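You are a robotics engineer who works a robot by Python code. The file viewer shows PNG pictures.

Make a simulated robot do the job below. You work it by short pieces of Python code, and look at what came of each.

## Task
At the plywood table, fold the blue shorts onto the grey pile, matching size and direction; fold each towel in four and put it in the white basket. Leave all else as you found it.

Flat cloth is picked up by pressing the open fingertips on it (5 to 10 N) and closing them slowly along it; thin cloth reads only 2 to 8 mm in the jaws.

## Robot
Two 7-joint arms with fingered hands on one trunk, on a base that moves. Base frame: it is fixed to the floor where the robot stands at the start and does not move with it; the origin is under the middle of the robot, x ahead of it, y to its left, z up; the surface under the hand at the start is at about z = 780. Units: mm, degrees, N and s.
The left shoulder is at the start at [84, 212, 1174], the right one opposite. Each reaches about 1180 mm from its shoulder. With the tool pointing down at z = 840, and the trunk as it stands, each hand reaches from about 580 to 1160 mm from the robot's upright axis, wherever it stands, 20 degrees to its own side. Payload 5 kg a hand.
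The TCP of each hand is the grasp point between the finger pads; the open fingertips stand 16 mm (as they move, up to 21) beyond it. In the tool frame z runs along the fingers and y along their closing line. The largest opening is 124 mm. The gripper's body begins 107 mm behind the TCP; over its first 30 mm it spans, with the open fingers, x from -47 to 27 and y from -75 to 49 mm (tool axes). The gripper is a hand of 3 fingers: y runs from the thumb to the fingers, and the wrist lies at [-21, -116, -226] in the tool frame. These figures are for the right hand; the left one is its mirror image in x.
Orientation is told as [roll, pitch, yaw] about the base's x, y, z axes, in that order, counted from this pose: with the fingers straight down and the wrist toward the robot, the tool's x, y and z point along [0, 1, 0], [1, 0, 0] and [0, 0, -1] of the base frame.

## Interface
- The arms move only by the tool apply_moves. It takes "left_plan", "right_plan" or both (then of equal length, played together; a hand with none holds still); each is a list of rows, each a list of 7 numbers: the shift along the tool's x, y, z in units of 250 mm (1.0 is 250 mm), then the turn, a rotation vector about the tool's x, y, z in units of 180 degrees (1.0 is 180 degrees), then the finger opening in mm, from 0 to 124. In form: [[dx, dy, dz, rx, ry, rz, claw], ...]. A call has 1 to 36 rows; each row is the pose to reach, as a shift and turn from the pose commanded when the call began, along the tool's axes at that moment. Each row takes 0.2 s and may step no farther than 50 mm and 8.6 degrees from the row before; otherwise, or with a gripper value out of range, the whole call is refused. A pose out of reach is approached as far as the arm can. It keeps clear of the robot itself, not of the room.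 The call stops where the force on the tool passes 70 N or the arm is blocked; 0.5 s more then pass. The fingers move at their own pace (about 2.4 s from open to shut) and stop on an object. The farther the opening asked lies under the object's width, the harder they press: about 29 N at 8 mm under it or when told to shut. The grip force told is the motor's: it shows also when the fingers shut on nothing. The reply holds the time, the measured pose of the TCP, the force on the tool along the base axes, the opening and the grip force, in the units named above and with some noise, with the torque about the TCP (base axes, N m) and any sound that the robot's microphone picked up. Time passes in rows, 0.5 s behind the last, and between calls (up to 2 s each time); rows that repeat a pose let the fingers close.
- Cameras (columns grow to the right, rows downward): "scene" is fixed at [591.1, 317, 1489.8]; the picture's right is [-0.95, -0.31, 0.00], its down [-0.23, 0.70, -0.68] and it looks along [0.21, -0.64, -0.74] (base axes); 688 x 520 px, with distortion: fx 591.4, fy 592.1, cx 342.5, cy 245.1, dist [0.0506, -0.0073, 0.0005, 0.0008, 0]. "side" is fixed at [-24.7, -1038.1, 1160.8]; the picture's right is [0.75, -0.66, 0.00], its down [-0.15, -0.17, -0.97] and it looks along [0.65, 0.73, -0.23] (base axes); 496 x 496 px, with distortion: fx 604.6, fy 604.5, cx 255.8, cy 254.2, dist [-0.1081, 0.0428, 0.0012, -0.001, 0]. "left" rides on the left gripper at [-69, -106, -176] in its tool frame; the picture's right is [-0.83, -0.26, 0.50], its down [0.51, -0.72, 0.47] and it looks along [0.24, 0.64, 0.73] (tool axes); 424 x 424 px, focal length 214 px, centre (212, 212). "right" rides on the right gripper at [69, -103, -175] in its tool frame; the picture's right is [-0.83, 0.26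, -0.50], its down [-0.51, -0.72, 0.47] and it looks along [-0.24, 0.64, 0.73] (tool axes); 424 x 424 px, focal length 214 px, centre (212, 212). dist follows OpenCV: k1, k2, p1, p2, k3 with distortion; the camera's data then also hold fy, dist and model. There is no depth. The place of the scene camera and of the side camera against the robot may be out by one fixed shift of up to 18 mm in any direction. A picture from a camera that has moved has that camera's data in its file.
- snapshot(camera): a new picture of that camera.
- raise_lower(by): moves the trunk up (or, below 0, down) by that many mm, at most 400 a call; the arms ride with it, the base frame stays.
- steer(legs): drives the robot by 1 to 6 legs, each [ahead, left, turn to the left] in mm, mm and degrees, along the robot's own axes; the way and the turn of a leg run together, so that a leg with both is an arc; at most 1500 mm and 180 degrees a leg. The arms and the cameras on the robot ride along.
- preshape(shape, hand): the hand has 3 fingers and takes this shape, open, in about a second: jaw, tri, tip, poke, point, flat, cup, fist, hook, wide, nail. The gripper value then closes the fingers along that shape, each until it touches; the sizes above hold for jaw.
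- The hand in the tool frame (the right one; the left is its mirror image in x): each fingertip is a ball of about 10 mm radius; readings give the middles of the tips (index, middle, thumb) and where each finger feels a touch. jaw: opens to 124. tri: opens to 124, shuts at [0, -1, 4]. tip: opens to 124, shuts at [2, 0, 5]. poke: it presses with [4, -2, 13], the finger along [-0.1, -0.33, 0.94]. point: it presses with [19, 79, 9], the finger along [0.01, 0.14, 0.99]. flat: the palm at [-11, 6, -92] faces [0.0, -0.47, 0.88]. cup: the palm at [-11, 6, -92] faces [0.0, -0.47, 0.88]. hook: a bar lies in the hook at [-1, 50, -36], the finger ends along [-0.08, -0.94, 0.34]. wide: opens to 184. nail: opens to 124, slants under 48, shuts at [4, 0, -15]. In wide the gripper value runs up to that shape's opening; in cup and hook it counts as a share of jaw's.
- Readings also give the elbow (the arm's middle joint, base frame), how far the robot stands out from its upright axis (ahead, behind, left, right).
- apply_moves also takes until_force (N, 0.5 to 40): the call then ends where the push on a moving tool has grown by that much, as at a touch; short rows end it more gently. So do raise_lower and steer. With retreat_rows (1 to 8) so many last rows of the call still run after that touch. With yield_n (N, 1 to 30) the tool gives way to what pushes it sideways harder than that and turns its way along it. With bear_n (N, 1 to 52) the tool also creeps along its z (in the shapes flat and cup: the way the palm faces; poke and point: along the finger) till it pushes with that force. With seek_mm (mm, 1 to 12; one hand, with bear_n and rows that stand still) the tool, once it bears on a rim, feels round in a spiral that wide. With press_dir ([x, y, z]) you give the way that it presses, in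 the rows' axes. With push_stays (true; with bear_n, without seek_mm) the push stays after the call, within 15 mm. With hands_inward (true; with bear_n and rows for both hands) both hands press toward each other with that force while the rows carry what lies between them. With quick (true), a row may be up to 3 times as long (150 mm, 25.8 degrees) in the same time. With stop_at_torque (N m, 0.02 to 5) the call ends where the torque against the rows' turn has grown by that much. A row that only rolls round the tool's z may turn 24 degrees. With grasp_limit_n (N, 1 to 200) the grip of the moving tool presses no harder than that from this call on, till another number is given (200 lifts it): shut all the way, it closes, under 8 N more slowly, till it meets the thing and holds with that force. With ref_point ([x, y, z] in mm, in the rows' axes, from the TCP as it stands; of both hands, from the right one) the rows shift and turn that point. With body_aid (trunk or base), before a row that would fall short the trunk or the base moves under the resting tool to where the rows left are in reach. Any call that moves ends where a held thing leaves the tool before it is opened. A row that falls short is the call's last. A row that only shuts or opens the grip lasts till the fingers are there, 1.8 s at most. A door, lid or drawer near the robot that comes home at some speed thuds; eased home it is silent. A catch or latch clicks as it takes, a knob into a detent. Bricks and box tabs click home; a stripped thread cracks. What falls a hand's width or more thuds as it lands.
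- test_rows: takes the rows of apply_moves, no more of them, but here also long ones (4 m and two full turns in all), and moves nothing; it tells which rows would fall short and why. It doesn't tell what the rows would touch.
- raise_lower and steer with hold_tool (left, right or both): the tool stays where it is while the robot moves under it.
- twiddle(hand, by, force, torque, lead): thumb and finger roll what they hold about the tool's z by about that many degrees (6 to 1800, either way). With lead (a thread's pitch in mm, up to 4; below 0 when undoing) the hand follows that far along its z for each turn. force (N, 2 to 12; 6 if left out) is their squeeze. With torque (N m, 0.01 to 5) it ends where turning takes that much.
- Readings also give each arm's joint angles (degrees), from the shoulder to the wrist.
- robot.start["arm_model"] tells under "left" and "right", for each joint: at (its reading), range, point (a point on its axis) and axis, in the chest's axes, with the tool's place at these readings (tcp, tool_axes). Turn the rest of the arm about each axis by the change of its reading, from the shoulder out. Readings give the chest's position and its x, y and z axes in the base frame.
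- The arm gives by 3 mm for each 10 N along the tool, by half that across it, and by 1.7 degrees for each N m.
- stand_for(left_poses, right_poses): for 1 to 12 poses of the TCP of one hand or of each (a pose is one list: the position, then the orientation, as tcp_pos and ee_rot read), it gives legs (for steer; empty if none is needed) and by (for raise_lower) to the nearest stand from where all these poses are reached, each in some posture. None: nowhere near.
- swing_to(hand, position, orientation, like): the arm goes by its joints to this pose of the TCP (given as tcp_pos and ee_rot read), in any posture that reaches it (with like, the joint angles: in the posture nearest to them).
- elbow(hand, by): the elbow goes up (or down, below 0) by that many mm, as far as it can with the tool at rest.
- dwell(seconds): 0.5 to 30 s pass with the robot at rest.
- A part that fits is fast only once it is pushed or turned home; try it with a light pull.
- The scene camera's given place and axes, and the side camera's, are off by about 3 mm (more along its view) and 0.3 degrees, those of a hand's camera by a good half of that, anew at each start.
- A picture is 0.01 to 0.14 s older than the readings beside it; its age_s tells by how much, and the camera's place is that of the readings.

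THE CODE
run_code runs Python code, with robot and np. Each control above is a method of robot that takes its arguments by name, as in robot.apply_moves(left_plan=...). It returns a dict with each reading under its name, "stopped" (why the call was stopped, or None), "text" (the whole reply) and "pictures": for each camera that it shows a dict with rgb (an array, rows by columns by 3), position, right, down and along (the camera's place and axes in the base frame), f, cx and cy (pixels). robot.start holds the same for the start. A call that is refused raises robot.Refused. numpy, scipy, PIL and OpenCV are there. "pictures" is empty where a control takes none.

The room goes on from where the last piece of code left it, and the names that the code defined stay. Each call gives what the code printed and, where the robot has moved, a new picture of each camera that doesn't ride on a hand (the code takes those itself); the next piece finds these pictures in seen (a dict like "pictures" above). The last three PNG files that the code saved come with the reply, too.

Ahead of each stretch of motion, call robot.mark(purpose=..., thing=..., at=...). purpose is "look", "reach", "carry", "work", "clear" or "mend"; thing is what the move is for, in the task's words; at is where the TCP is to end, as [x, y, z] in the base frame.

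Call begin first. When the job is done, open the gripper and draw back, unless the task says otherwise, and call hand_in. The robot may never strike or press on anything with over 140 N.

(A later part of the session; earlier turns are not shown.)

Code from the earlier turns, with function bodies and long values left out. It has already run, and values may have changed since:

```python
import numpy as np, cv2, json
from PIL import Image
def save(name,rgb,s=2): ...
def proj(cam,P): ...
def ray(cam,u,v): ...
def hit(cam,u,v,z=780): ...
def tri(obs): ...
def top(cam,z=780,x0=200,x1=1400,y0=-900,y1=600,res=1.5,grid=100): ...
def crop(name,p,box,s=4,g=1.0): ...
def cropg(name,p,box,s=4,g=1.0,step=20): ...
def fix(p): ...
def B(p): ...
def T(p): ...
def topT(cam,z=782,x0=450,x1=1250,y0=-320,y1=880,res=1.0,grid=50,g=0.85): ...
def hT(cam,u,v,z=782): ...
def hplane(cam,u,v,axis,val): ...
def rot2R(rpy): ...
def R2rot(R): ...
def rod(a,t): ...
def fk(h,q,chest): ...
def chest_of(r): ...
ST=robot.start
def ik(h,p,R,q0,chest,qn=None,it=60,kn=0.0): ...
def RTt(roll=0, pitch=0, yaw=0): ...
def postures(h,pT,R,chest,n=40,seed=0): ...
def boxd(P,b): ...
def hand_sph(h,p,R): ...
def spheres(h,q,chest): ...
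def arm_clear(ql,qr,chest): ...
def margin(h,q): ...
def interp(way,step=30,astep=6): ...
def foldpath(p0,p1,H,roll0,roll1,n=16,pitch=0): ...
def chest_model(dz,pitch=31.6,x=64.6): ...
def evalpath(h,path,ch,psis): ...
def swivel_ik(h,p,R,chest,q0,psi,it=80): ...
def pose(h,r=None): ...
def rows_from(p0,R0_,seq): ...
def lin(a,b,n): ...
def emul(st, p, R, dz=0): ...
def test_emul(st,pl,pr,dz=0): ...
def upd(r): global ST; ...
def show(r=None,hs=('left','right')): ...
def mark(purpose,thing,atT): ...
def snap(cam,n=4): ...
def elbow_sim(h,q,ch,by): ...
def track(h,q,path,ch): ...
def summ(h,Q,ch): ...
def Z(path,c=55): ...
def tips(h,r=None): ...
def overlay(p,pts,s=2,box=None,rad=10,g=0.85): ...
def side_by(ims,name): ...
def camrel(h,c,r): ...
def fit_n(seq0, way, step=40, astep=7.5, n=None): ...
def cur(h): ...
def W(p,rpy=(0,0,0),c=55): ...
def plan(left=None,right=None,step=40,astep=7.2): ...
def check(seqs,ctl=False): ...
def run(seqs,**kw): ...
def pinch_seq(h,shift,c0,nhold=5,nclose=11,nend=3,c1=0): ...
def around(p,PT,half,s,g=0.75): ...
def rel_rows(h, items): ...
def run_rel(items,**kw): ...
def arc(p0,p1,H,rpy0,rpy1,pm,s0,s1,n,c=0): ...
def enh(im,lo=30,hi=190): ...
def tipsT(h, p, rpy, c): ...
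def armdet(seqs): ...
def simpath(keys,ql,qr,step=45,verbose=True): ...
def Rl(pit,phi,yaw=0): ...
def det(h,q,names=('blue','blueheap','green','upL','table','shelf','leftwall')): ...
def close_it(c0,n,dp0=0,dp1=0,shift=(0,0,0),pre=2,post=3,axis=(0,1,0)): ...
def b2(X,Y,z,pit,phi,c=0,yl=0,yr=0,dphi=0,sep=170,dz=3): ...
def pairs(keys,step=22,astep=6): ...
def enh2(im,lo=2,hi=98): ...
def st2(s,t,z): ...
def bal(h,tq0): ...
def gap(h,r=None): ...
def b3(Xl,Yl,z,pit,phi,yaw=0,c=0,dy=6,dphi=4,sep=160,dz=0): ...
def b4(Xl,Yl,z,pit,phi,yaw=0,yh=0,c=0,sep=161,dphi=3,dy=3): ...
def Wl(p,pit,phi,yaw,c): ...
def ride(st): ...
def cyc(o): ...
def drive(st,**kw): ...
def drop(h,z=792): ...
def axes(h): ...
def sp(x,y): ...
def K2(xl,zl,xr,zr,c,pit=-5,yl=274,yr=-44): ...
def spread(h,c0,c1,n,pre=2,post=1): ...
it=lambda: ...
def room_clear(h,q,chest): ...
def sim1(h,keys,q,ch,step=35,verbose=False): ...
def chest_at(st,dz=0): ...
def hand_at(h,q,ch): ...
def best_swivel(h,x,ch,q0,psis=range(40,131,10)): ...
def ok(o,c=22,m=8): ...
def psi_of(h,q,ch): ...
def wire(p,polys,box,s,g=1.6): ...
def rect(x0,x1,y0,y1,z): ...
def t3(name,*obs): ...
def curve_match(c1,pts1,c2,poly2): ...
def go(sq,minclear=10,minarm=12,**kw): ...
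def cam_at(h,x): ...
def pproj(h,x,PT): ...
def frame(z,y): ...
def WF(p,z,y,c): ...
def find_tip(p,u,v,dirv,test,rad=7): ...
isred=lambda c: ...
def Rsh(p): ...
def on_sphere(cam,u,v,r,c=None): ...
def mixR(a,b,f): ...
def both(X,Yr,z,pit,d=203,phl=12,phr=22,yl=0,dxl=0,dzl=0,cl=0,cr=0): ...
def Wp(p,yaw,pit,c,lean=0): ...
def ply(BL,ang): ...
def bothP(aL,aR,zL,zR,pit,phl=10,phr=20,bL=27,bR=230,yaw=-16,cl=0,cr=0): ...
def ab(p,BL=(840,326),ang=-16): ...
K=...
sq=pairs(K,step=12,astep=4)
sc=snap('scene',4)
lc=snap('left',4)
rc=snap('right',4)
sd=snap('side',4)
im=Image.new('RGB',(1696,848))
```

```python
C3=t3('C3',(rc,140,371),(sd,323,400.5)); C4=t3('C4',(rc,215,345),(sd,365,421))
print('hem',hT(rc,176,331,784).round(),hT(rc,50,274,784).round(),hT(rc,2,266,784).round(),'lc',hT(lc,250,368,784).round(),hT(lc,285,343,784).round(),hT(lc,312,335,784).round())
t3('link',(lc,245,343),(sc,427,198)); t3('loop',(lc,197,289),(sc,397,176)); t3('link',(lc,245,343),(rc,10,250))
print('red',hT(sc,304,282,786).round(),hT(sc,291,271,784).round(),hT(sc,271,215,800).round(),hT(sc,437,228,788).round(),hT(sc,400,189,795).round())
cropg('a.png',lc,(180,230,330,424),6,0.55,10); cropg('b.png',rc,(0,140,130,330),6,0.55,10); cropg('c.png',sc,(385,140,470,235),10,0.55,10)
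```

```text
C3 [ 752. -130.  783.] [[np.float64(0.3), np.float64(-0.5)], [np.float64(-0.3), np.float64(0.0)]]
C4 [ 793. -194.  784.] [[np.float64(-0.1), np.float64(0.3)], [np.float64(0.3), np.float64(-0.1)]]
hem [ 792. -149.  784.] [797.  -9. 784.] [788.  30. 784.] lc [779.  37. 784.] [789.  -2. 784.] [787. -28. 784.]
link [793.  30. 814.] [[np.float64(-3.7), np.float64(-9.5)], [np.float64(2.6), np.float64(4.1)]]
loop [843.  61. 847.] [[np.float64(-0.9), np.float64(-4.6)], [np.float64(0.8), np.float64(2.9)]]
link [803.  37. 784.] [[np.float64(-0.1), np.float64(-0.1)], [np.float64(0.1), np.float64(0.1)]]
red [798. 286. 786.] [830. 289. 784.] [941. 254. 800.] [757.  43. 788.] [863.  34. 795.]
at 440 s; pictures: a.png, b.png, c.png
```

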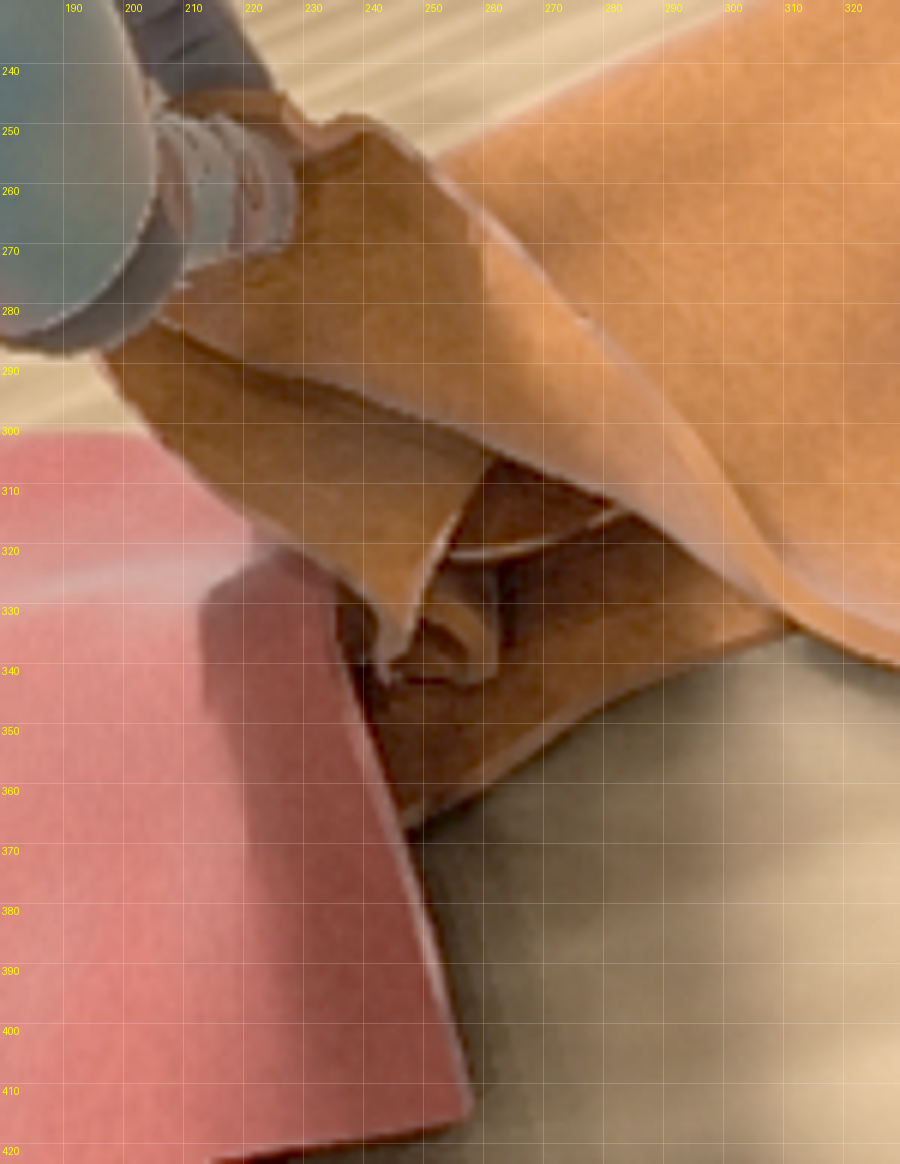

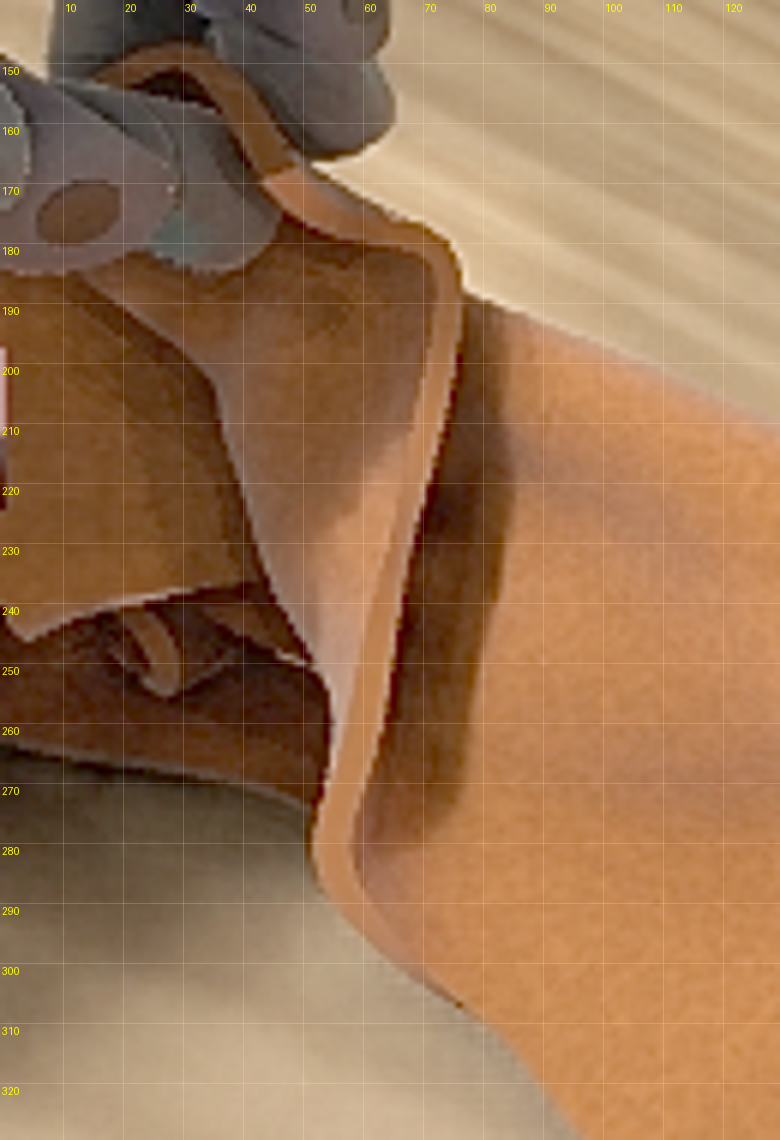

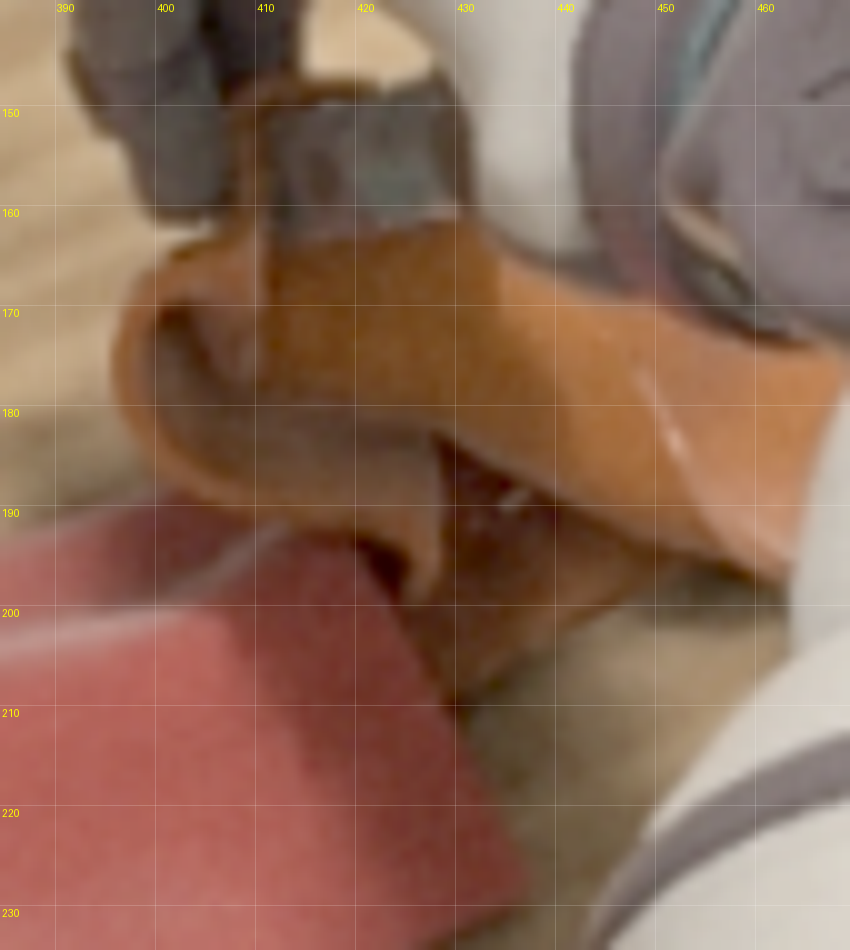

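```python
K=[(Wl((812,34,852),-31,-16,-10,0),Wl((852,-156,860),-4,10,0,0)),
   (Wl((800,44,830),-35,-24,-18,0),Wl((878,-162,840),0,10,0,0)),
   (Wl((799,45,826),-35,-25,-20,0),Wl((906,-166,814),4,8,0,0))]
sq=pairs(K,step=10,astep=4)
mark('work','orange towel',(906,-166,814))
r=go(sq); print(gap('left'),gap('right'))
sc=snap('scene',4); lc=snap('left',4); rc=snap('right',4); sd=snap('side',4)
im=Image.new('RGB',(1696,848)); im.paste(cropg(None,lc,(0,0,424,424),2,0.7,40),(0,0)); im.paste(cropg(None,rc,(0,0,424,424),2,0.7,40),(848,0)); im.save('c.png')
cropg('a.png',sd,(290,270,470,450),5,0.7,10); cropg('b.png',sc,(240,100,520,300),4,0.7,20)
```

```text
left 13 err 0 margin 36 ('upL', 15) at 11 end q [ 114.   28. -111.   88.   66.   10.   38.] el [ 302.  437. 1104.]
right 13 err 0 margin 29 ('shelf', 74) at 12 end q [ 67.  49. -29.  99.  38. -81.  53.] el [ 519. -536.  929.]
arms 80
t 442.9 stopped None base [-79.5, -127.8, -9.7] chest [-13.4, -141.7, 1185.4]
  left T [799.7  45.3 825.5] rpy [-24.9 -35.  -20. ] F [ 0.9 -1.9  0.1] w 0.0 g 29.1 el [ 301.  438. 1100.] q [ 113.   29. -110.   88.   64.   10.   39.] ('upL', 15)
  right T [ 905.4 -166.3  814. ] rpy [ 7.6  4.  -0.1] F [-0.4  1.2  0.7] w 1.9 g 28.8 el [ 520. -537.  931.] q [ 67.  50. -29. 100.  38. -81.  54.] ('shelf', 74)
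  extra {"left joints allow a turn about the tool's z of": [300.0, 0.0], "right joints allow a turn about the tool's z of": [130.0, -210.0]}
[19.8 11.8] [20.5 12.9]
at 443 s; pictures: scene, side, c.png, a.png, b.png
```

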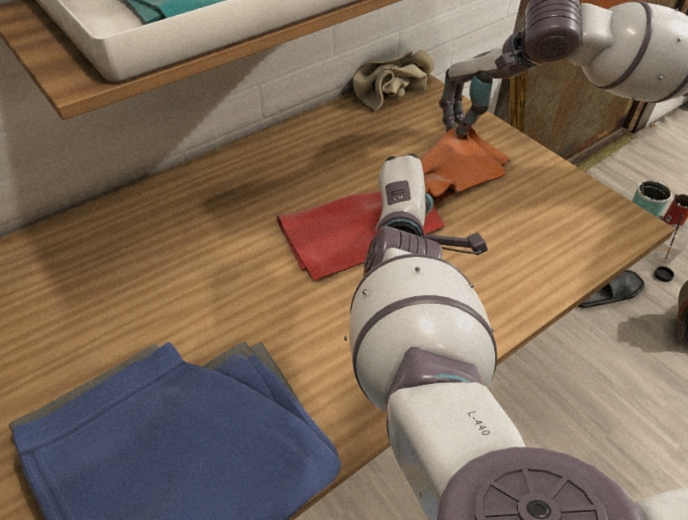

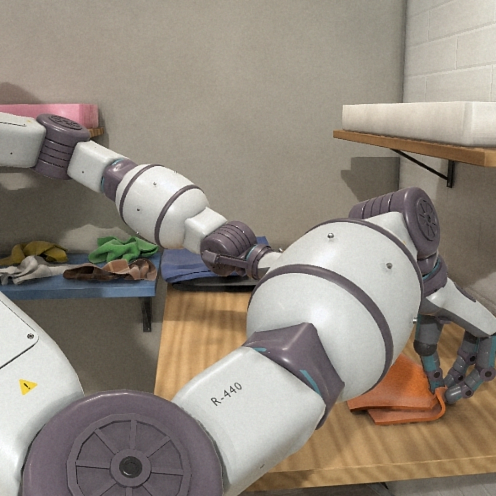

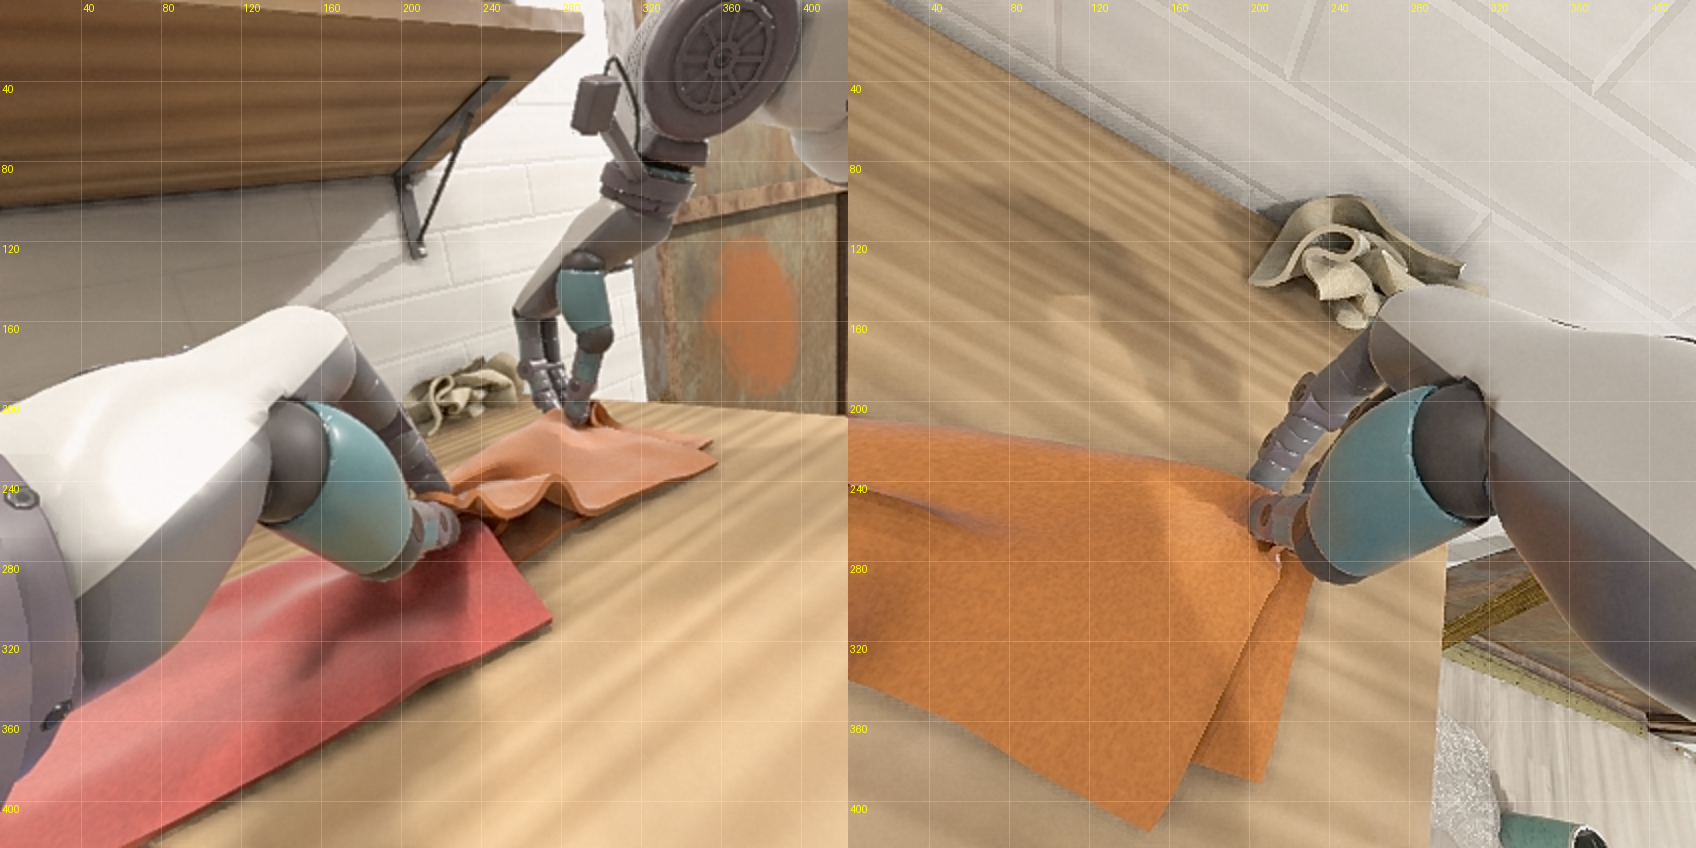

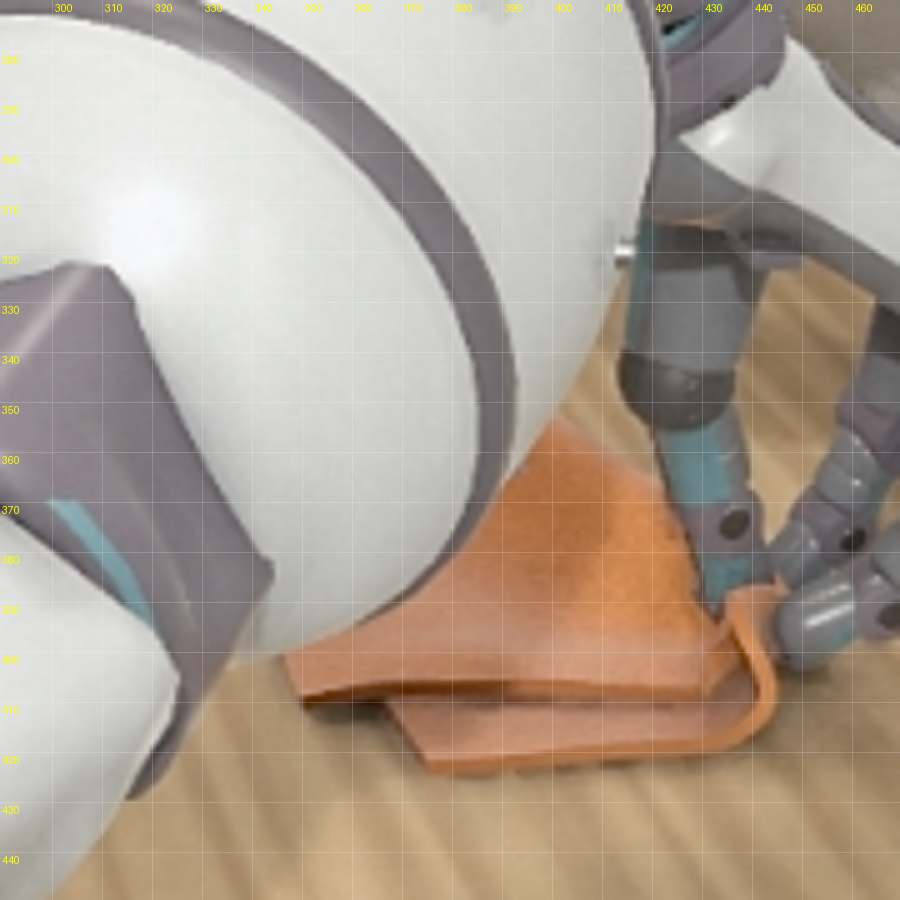

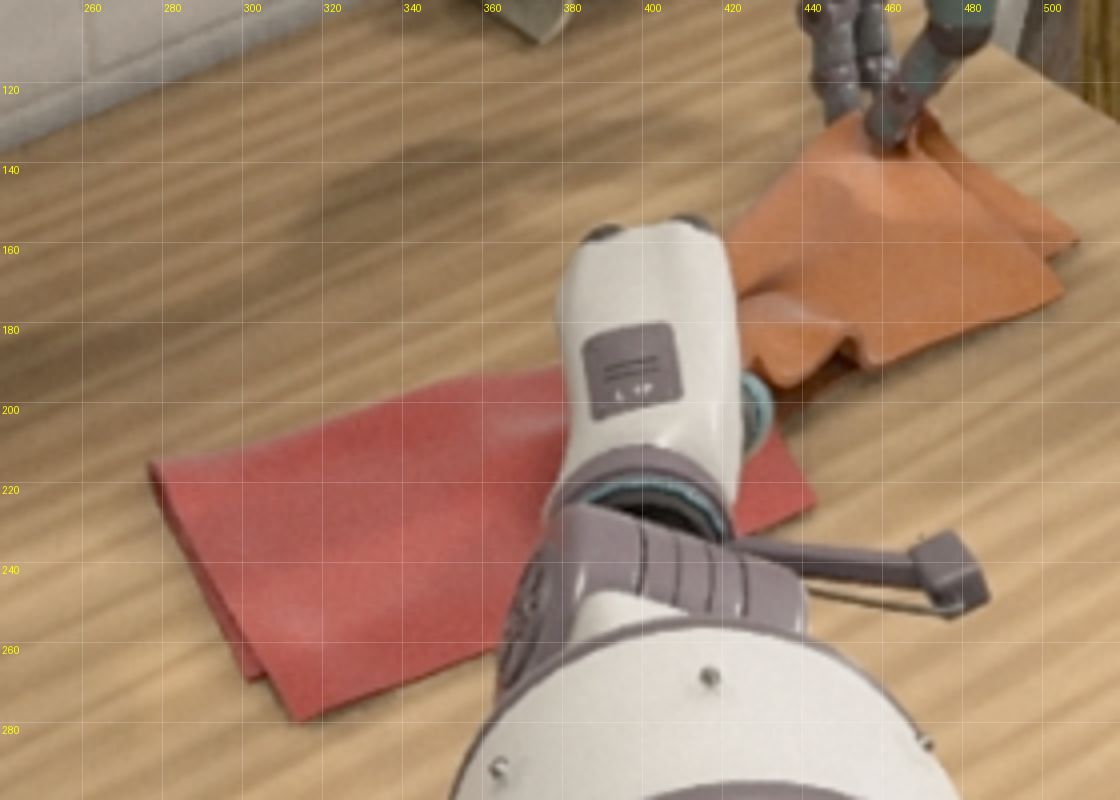

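```python
ch=chest_of(ST); ql=np.array(ST['left_joint angles']); qr=np.array(ST['right_joint angles'])
K=[Wl((796,47,830),-35,-25,-20,24),Wl((775,58,848),-32,-20,-16,28),Wl((800,105,875),-20,-6,-4,20)]
sim1('left',[cur('left')]+K,ql,ch,step=12,verbose=True)
sq=plan(left=[K[0]],step=10,astep=4); sq['left']=[K[0],K[0]]+lin(K[0],K[1],3)+lin(K[1],K[2],5)
mark('clear','orange towel',(800,105,875))
r=go(sq)
sc=snap('scene',4); lc=snap('left',4); rc=snap('right',4); sd=snap('side',4)
im=Image.new('RGB',(1696,848)); im.paste(cropg(None,lc,(0,0,424,424),2,0.7,40),(0,0)); im.paste(cropg(None,rc,(0,0,424,424),2,0.7,40),(848,0)); im.save('c.png')
cropg('a.png',lc,(220,170,424,340),6,0.7,10); cropg('b.png',sc,(240,100,520,300),4,0.7,20)
```

```text
left 0 margin 37 ('upL', 11) at 2 end q [ 92.  28. -68. 101.  33. -52.  46.] el [264. 419. 974.] [0, 2, 4, 8]
      [800.  45. 826.] el [ 301.  438. 1100.] ('upL', 15) [ 113.   29. -110.   88.   64.   10.   39.]
      [796.  47. 830.] el [ 298.  441. 1103.] ('upL', 11) [ 114.   29. -109.   89.   64.    9.   39.]
      [775.  58. 848.] el [229. 445. 976.] ('blueheap', 84) [ 92.  34. -76.  98.  54. -19.  30.]
      [800. 105. 875.] el [264. 419. 974.] ('blueheap', 93) [ 92.  28. -68. 101.  33. -52.  46.]
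left 10 err 0 margin 38 ('upL', 11) at 0 end q [ 94.  29. -70. 101.  34. -52.  47.] el [265. 422. 981.]
arms 160
t 445.4 stopped None base [-79.5, -127.9, -9.6] chest [-13.5, -141.8, 1185.5]
  left T [800.1 104.6 875.6] rpy [ -6.1 -20.   -4. ] F [ 0.2 -0.5  0.4] w 19.6 g 0.0 el [266. 424. 986.] q [ 94.  29. -70. 101.  34. -51.  47.] ('upL', 92)
  extra {"left joints allow a turn about the tool's z of": [200.0, -90.0]}
at 445 s; pictures: scene, side, c.png, a.png, b.png
```

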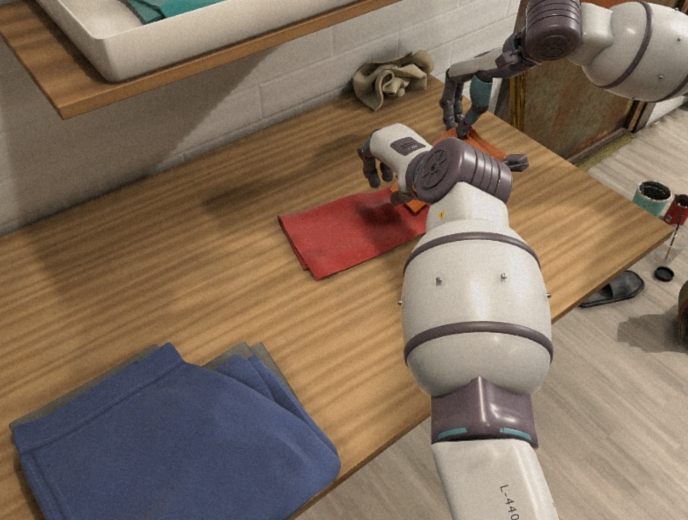

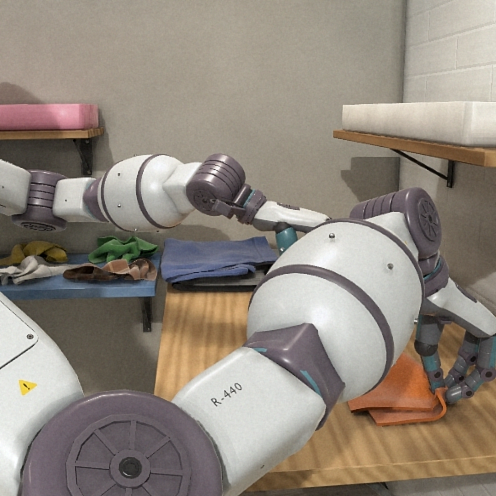

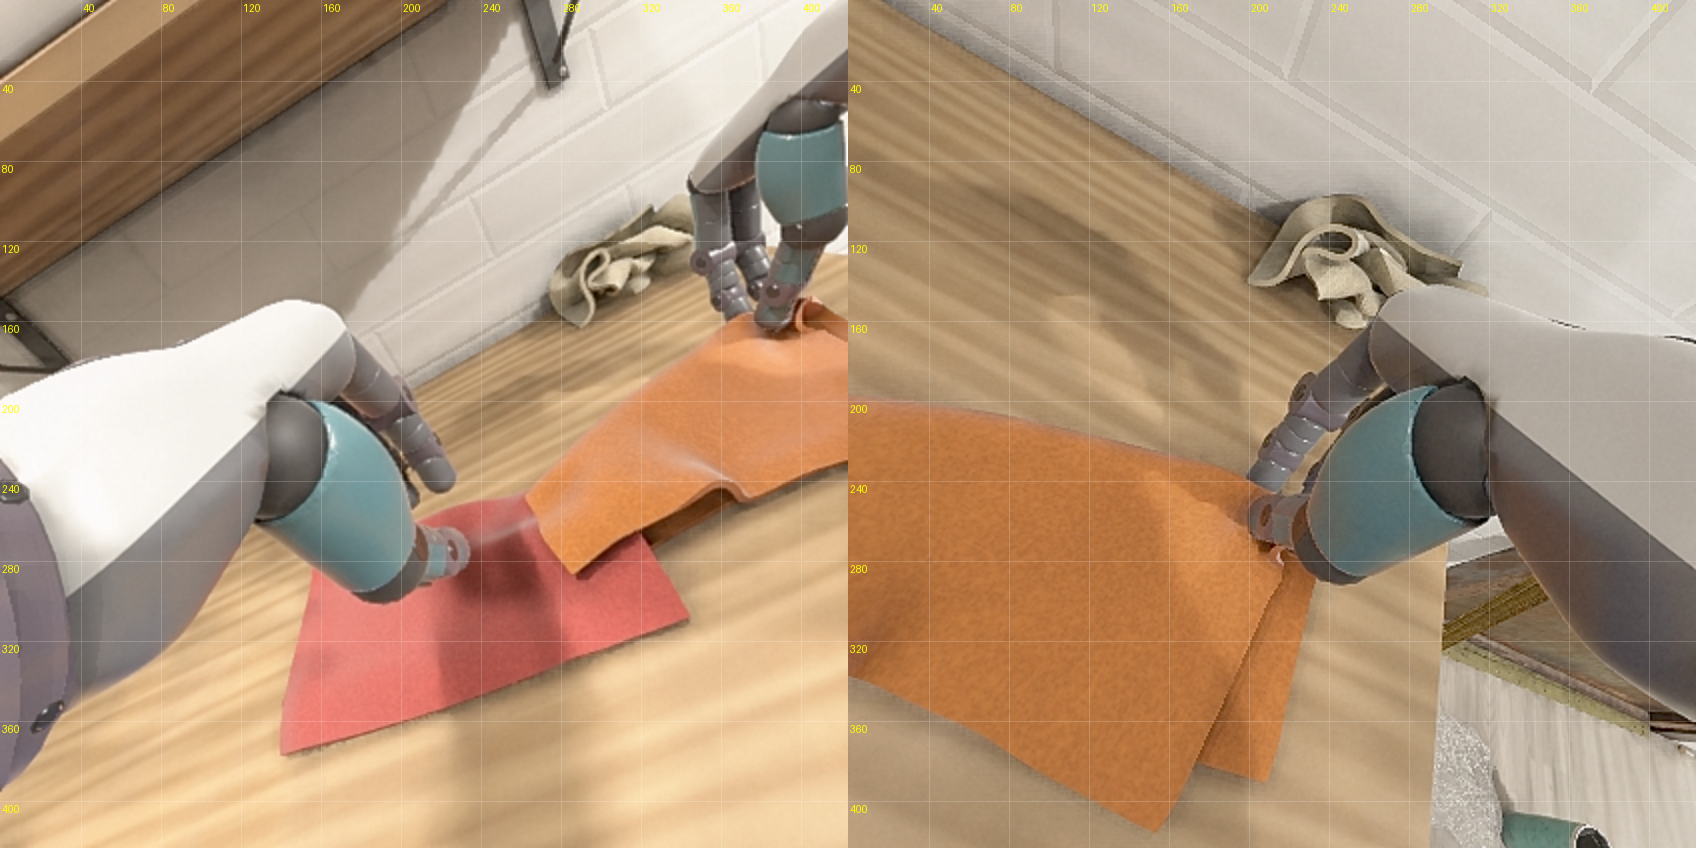

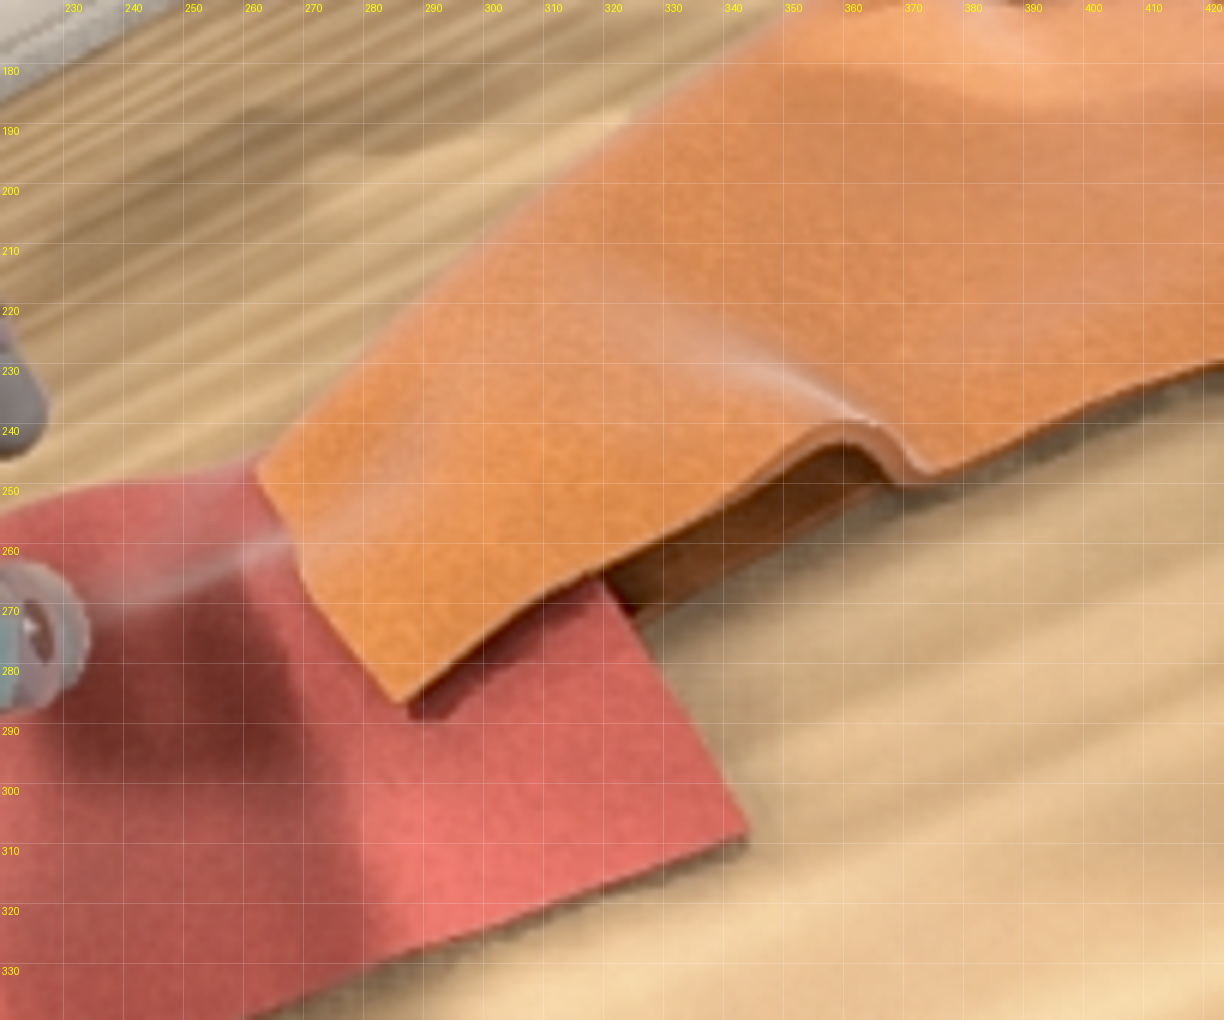

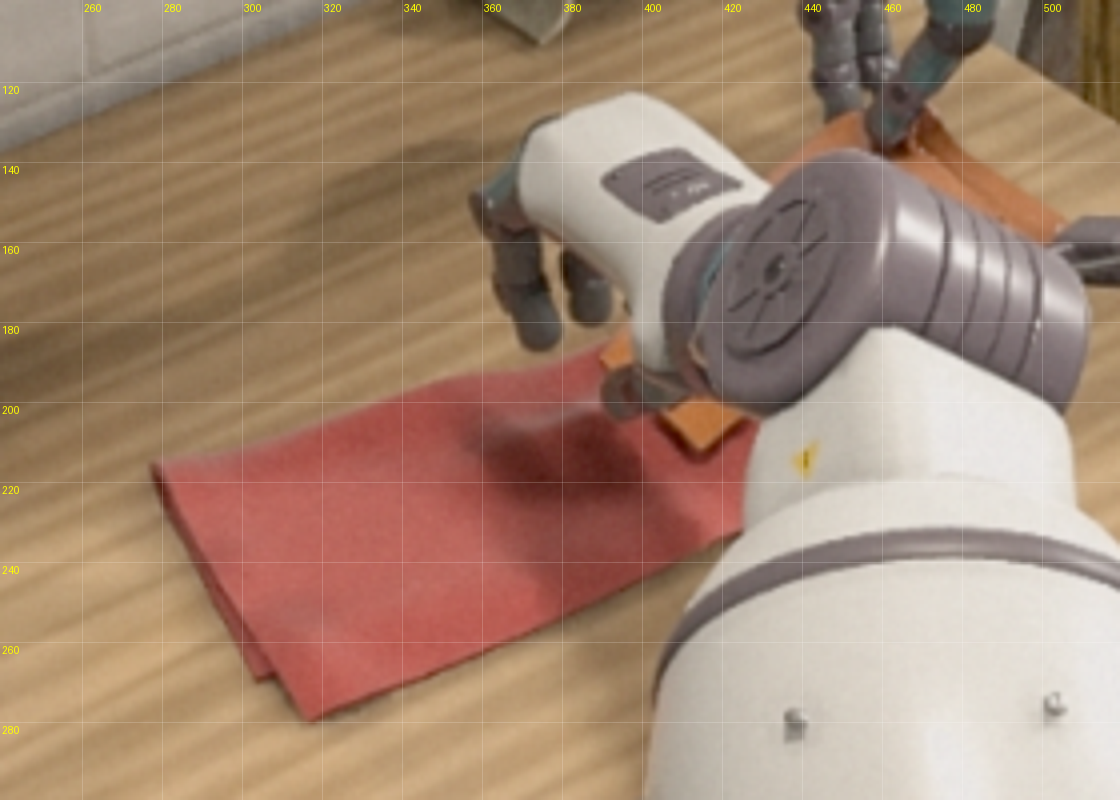

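```python
t3('C2',(lc,286,286),(sc,414,212)); t3('foldL',(lc,262,247),(sc,389,189))
print('C2',hT(lc,286,286,805).round(),hT(sc,414,212,805).round(),'foldL',hT(lc,262,247,815).round(),hT(sc,389,189,815).round())
print('fold lc',[hT(lc,u,v,800).round() for u,v in [(290,217),(310,200),(335,181)]],'rc',[hT(rc,u,v,800).round() for u,v in [(2,199),(60,205),(120,216),(170,230)]])
print('top edge lc',[hT(lc,u,v,786).round() for u,v in [(374,250),(400,237),(423,229)]],'hem',hT(lc,325,272,784).round(),'rc',[hT(rc,u,v,786).round() for u,v in [(2,340),(70,368),(153,415)]],'C4',hT(rc,208,390,784).round())
print('red lc',hT(lc,344,309,787).round(),hT(lc,140,377,786).round(),hT(lc,320,266,797).round(),'sc',hT(sc,317,280,786).round(),hT(sc,304,270,784).round(),hT(sc,277,215,800).round(),hT(sc,350,195,798).round())
```

```text
C2 [795.  58. 798.] [[np.float64(-3.0), np.float64(-5.3)], [np.float64(1.7), np.float64(3.3)]]
foldL [864.  57. 800.] [[np.float64(-1.1), np.float64(-3.7)], [np.float64(0.6), np.float64(3.0)]]
C2 [782.  58. 805.] [797.  61. 805.] foldL [841.  59. 815.] [859.  64. 815.]
fold lc [array([884.,   1., 800.]), array([897., -39., 800.]), array([909., -89., 800.])] rc [array([876.,  19., 800.]), array([892., -19., 800.]), array([907., -67., 800.]), array([ 916., -116.,  800.])]
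top edge lc [array([786., -44., 786.]), array([786., -74., 786.]), array([783., -96., 786.])] hem [791.  12. 784.] rc [array([792., -46., 786.]), array([790., -96., 786.]), array([ 781., -165.,  786.])] C4 [ 806. -202.  784.]
red lc [745.  22. 787.] [775. 260. 786.] [791.  15. 797.] sc [789. 268. 786.] [819. 271. 784.] [935. 246. 800.] [902. 116. 798.]
at 445 s; pictures: none, as the robot has not moved
```

```python
sq=plan(left=[Wl((835,112,842),-8,-2,-8,44),Wl((848,114,812),0,0,-10,46)],step=18,astep=5)
mark('reach','red towel',(848,114,805))
r=go(sq)
a=cur('left'); b=Wl((893,136,812),0,0,0,46)
s=[a]*4+lin(a,b,9)+[b]
check({'left':s})
mark('work','red towel',(893,136,803))
r=run({'left':s},bear_n=4)
sc=snap('scene',4); lc=snap('left',4); rc=snap('right',4)
im=Image.new('RGB',(1696,848)); im.paste(cropg(None,lc,(0,0,424,424),2,0.7,40),(0,0)); im.paste(cropg(None,rc,(0,0,424,424),2,0.7,40),(848,0)); im.save('c.png')
cropg('b.png',sc,(240,100,520,300),4,0.7,20); print(gap('right'))
```

```text
left 7 err 0 margin 41 ('upL', 85) at 2 end q [103.  18. -78.  78.  55. -59.  27.] el [ 349.  367. 1031.]
arms 145
t 447.2 stopped None base [-79.5, -127.8, -9.6] chest [-13.2, -141.9, 1184.7]
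  left T [848.2 114.2 810.9] rpy [ -0.1   0.1 -10. ] F [-0.3 -0.2  1. ] w 44.4 g 0.1 el [ 348.  367. 1029.] q [102.  18. -77.  78.  55. -59.  27.] ('table', 91)
  extra {"left joints allow a turn about the tool's z of": [90.0, -140.0]}
left 14 err 0 margin 37 ('shelf', 83) at 12 end q [104.  14. -77.  70.  51. -60.  34.] el [ 373.  338. 1036.]
arms 132
t 450.3 stopped None base [-79.5, -127.8, -9.7] chest [-13.6, -141.7, 1184.7]
  left T [892.5 136.  799.1] rpy [ 0.2  0.2 -0. ] F [-1.  -0.5  2.4] w 45.1 g 0.0 el [ 372.  335. 1027.] q [102.  13. -76.  69.  50. -59.  33.] ('table', 80)
  extra {"left joints allow a turn about the tool's z of": [70.0, -100.0]}
[20.5 12.9]
at 450 s; pictures: scene, side, c.png, b.png
```

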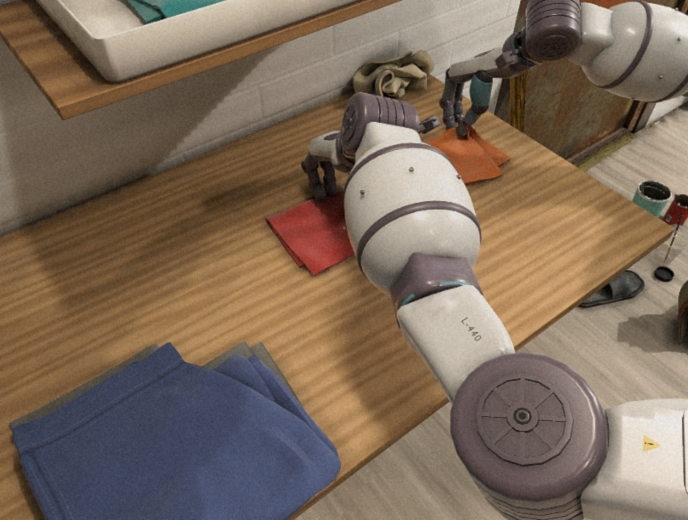

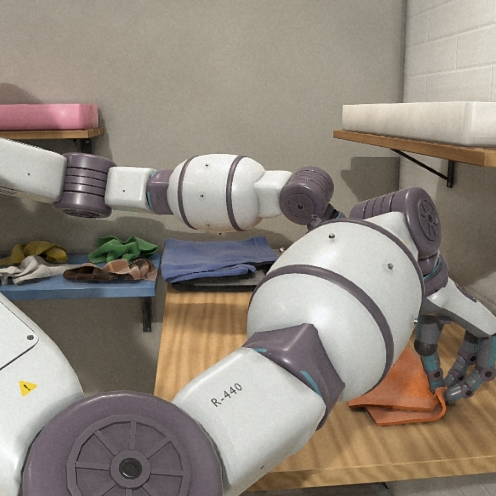

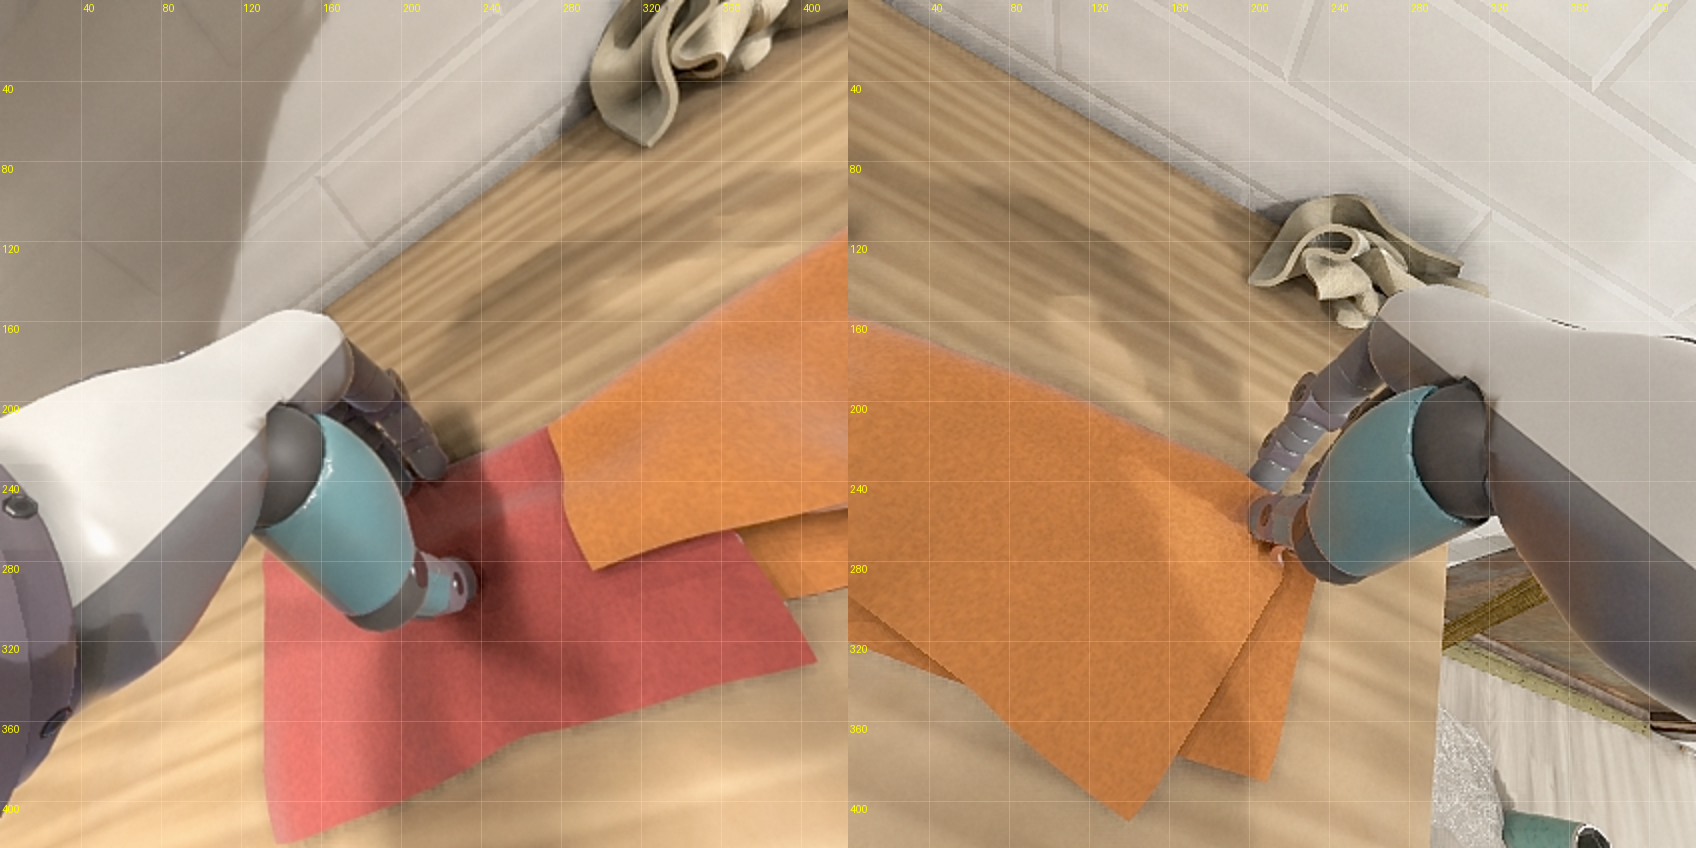

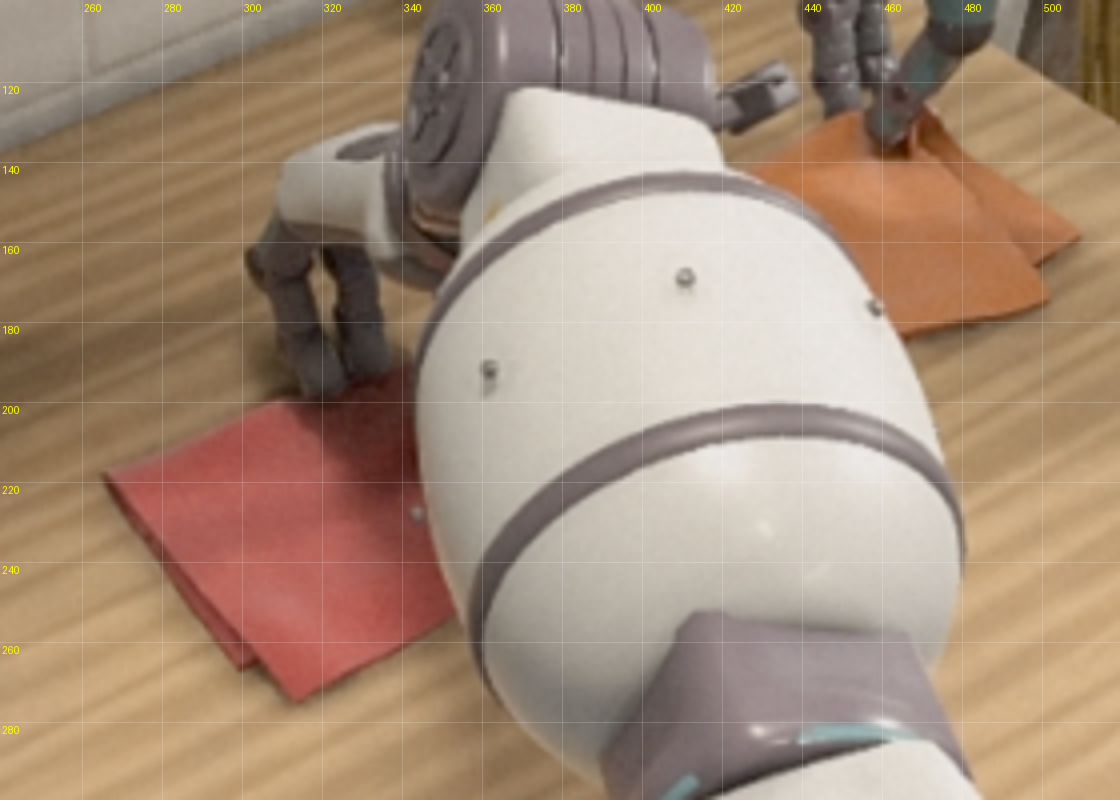

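```python
print('C2',hT(lc,296,285,800).round(),'foldL',hT(lc,273,213,806).round(),'mid left edge',hT(lc,281,250,806).round())
print('fold lc',[hT(lc,u,v,798).round() for u,v in [(320,183),(370,150),(422,115)]],'rc',[hT(rc,u,v,798).round() for u,v in [(2,160),(60,180),(120,205),(170,227)]])
print('top edge lc',[hT(lc,u,v,z).round() for u,v,z in [(330,274,797),(368,265,793),(423,252,788)]],'rc',[hT(rc,u,v,787).round() for u,v in [(2,300),(58,342),(140,411)]])
print('hem lc',[hT(lc,u,v,784).round() for u,v in [(394,300),(423,294)]],'rc',[hT(rc,u,v,784).round() for u,v in [(2,324),(58,342),(165,379),(209,390)]])
print('red lc',hT(lc,408,330,787).round(),hT(lc,368,266,792).round(),hT(lc,260,368,786).round(),hT(lc,140,421,786).round(),hT(lc,250,223,797).round(),'sc',hT(sc,314,275,786).round(),hT(sc,300,267,784).round(),hT(sc,266,218,800).round(),hT(sc,308,199,798).round())
```

```text
C2 [833.  78. 800.] foldL [897.  64. 806.] mid left edge [861.  74. 806.]
fold lc [array([905.,  14., 798.]), array([909., -35., 798.]), array([914., -82., 798.])] rc [array([909.,  48., 798.]), array([915.,  -1., 798.]), array([918., -60., 798.]), array([ 920., -114.,  798.])]
top edge lc [array([831.,  52., 797.]), array([827.,  26., 793.]), array([821.,  -7., 788.])] rc [array([813., -29., 787.]), array([801., -79., 787.]), array([ 781., -154.,  787.])]
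hem lc [array([802.,  26., 784.]), array([800.,  10., 784.])] rc [array([800., -39., 784.]), array([801., -79., 784.]), array([ 802., -165.,  784.]), array([ 806., -203.,  784.])]
red lc [785.  32. 787.] [826.  27. 792.] [794. 133. 786.] [789. 256. 786.] [906.  89. 797.] sc [800. 266. 786.] [828. 273. 784.] [940. 265. 800.] [938. 180. 798.]
at 450 s; pictures: none, as the robot has not moved
```

```python
ch=chest_of(ST); ql=np.array(ST['left_joint angles']); qr=np.array(ST['right_joint angles'])
RC=Rl(-14,3,-12)
K=[(Wl((892,136,818),0,0,0,44),Wl((907,-166,816),4,8,0,24)),
   (Wl((865,125,850),-10,-3,-3,38),Wl((895,-166,850),0,8,-2,28)),
   (Wl((785,95,865),-28,-10,-8,30),Wl((815,-145,848),-11,5,-9,32)),
   (Wl((780,92,865),-30,-10,-8,30),(B(np.array([790,-136,822.])),RC,32))]
sq=pairs(K,step=20,astep=5)
mark('mend','orange towel',(790,-136,803))
r=go(sq)
sc=snap('scene',4); lc=snap('left',4); rc=snap('right',4); sd=snap('side',4)
im=Image.new('RGB',(1696,848)); im.paste(cropg(None,lc,(0,0,424,424),2,0.7,40),(0,0)); im.paste(cropg(None,rc,(0,0,424,424),2,0.7,40),(848,0)); im.save('c.png')
cropg('a.png',rc,(130,170,300,340),6,0.7,10); cropg('b.png',sd,(310,310,470,440),6,0.7,10); print(T(tips('right')).round())
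```

```text
left 12 err 0 margin 36 ('blueheap', 63) at 11 end q [ 87.  33. -68. 105.  27. -38.  48.] el [220. 434. 948.]
right 12 err 0 margin 18 ('shelf', 73) at 0 end q [ 60.  48. -37. 123.   7. -97.  77.] el [ 488. -540.  894.]
arms 86
t 453.3 stopped None base [-79.5, -127.8, -9.7] chest [-13.5, -142.0, 1185.1]
  left T [780.2  92.3 863.7] rpy [ -9.9 -30.3  -8.1] F [ 0.5 -0.4  0.3] w 29.6 g 0.0 el [219. 433. 946.] q [ 87.  33. -68. 104.  27. -38.  47.] ('blueheap', 62)
  right T [ 790.2 -136.   821.6] rpy [  3.  -14.1 -12.1] F [-0.1  0.  -0.3] w 31.1 g 0.0 el [ 487. -539.  893.] q [ 60.  48. -37. 123.   7. -97.  77.] ('table', 101)
  extra {"left joints allow a turn about the tool's z of": [30.0, -110.0], "right joints allow a turn about the tool's z of": [20.0, -270.0]}
[[ 817. -133.  824.]
 [ 813. -157.  822.]
 [ 765. -130.  811.]]
at 453 s; pictures: scene, side, c.png, a.png, b.png
```

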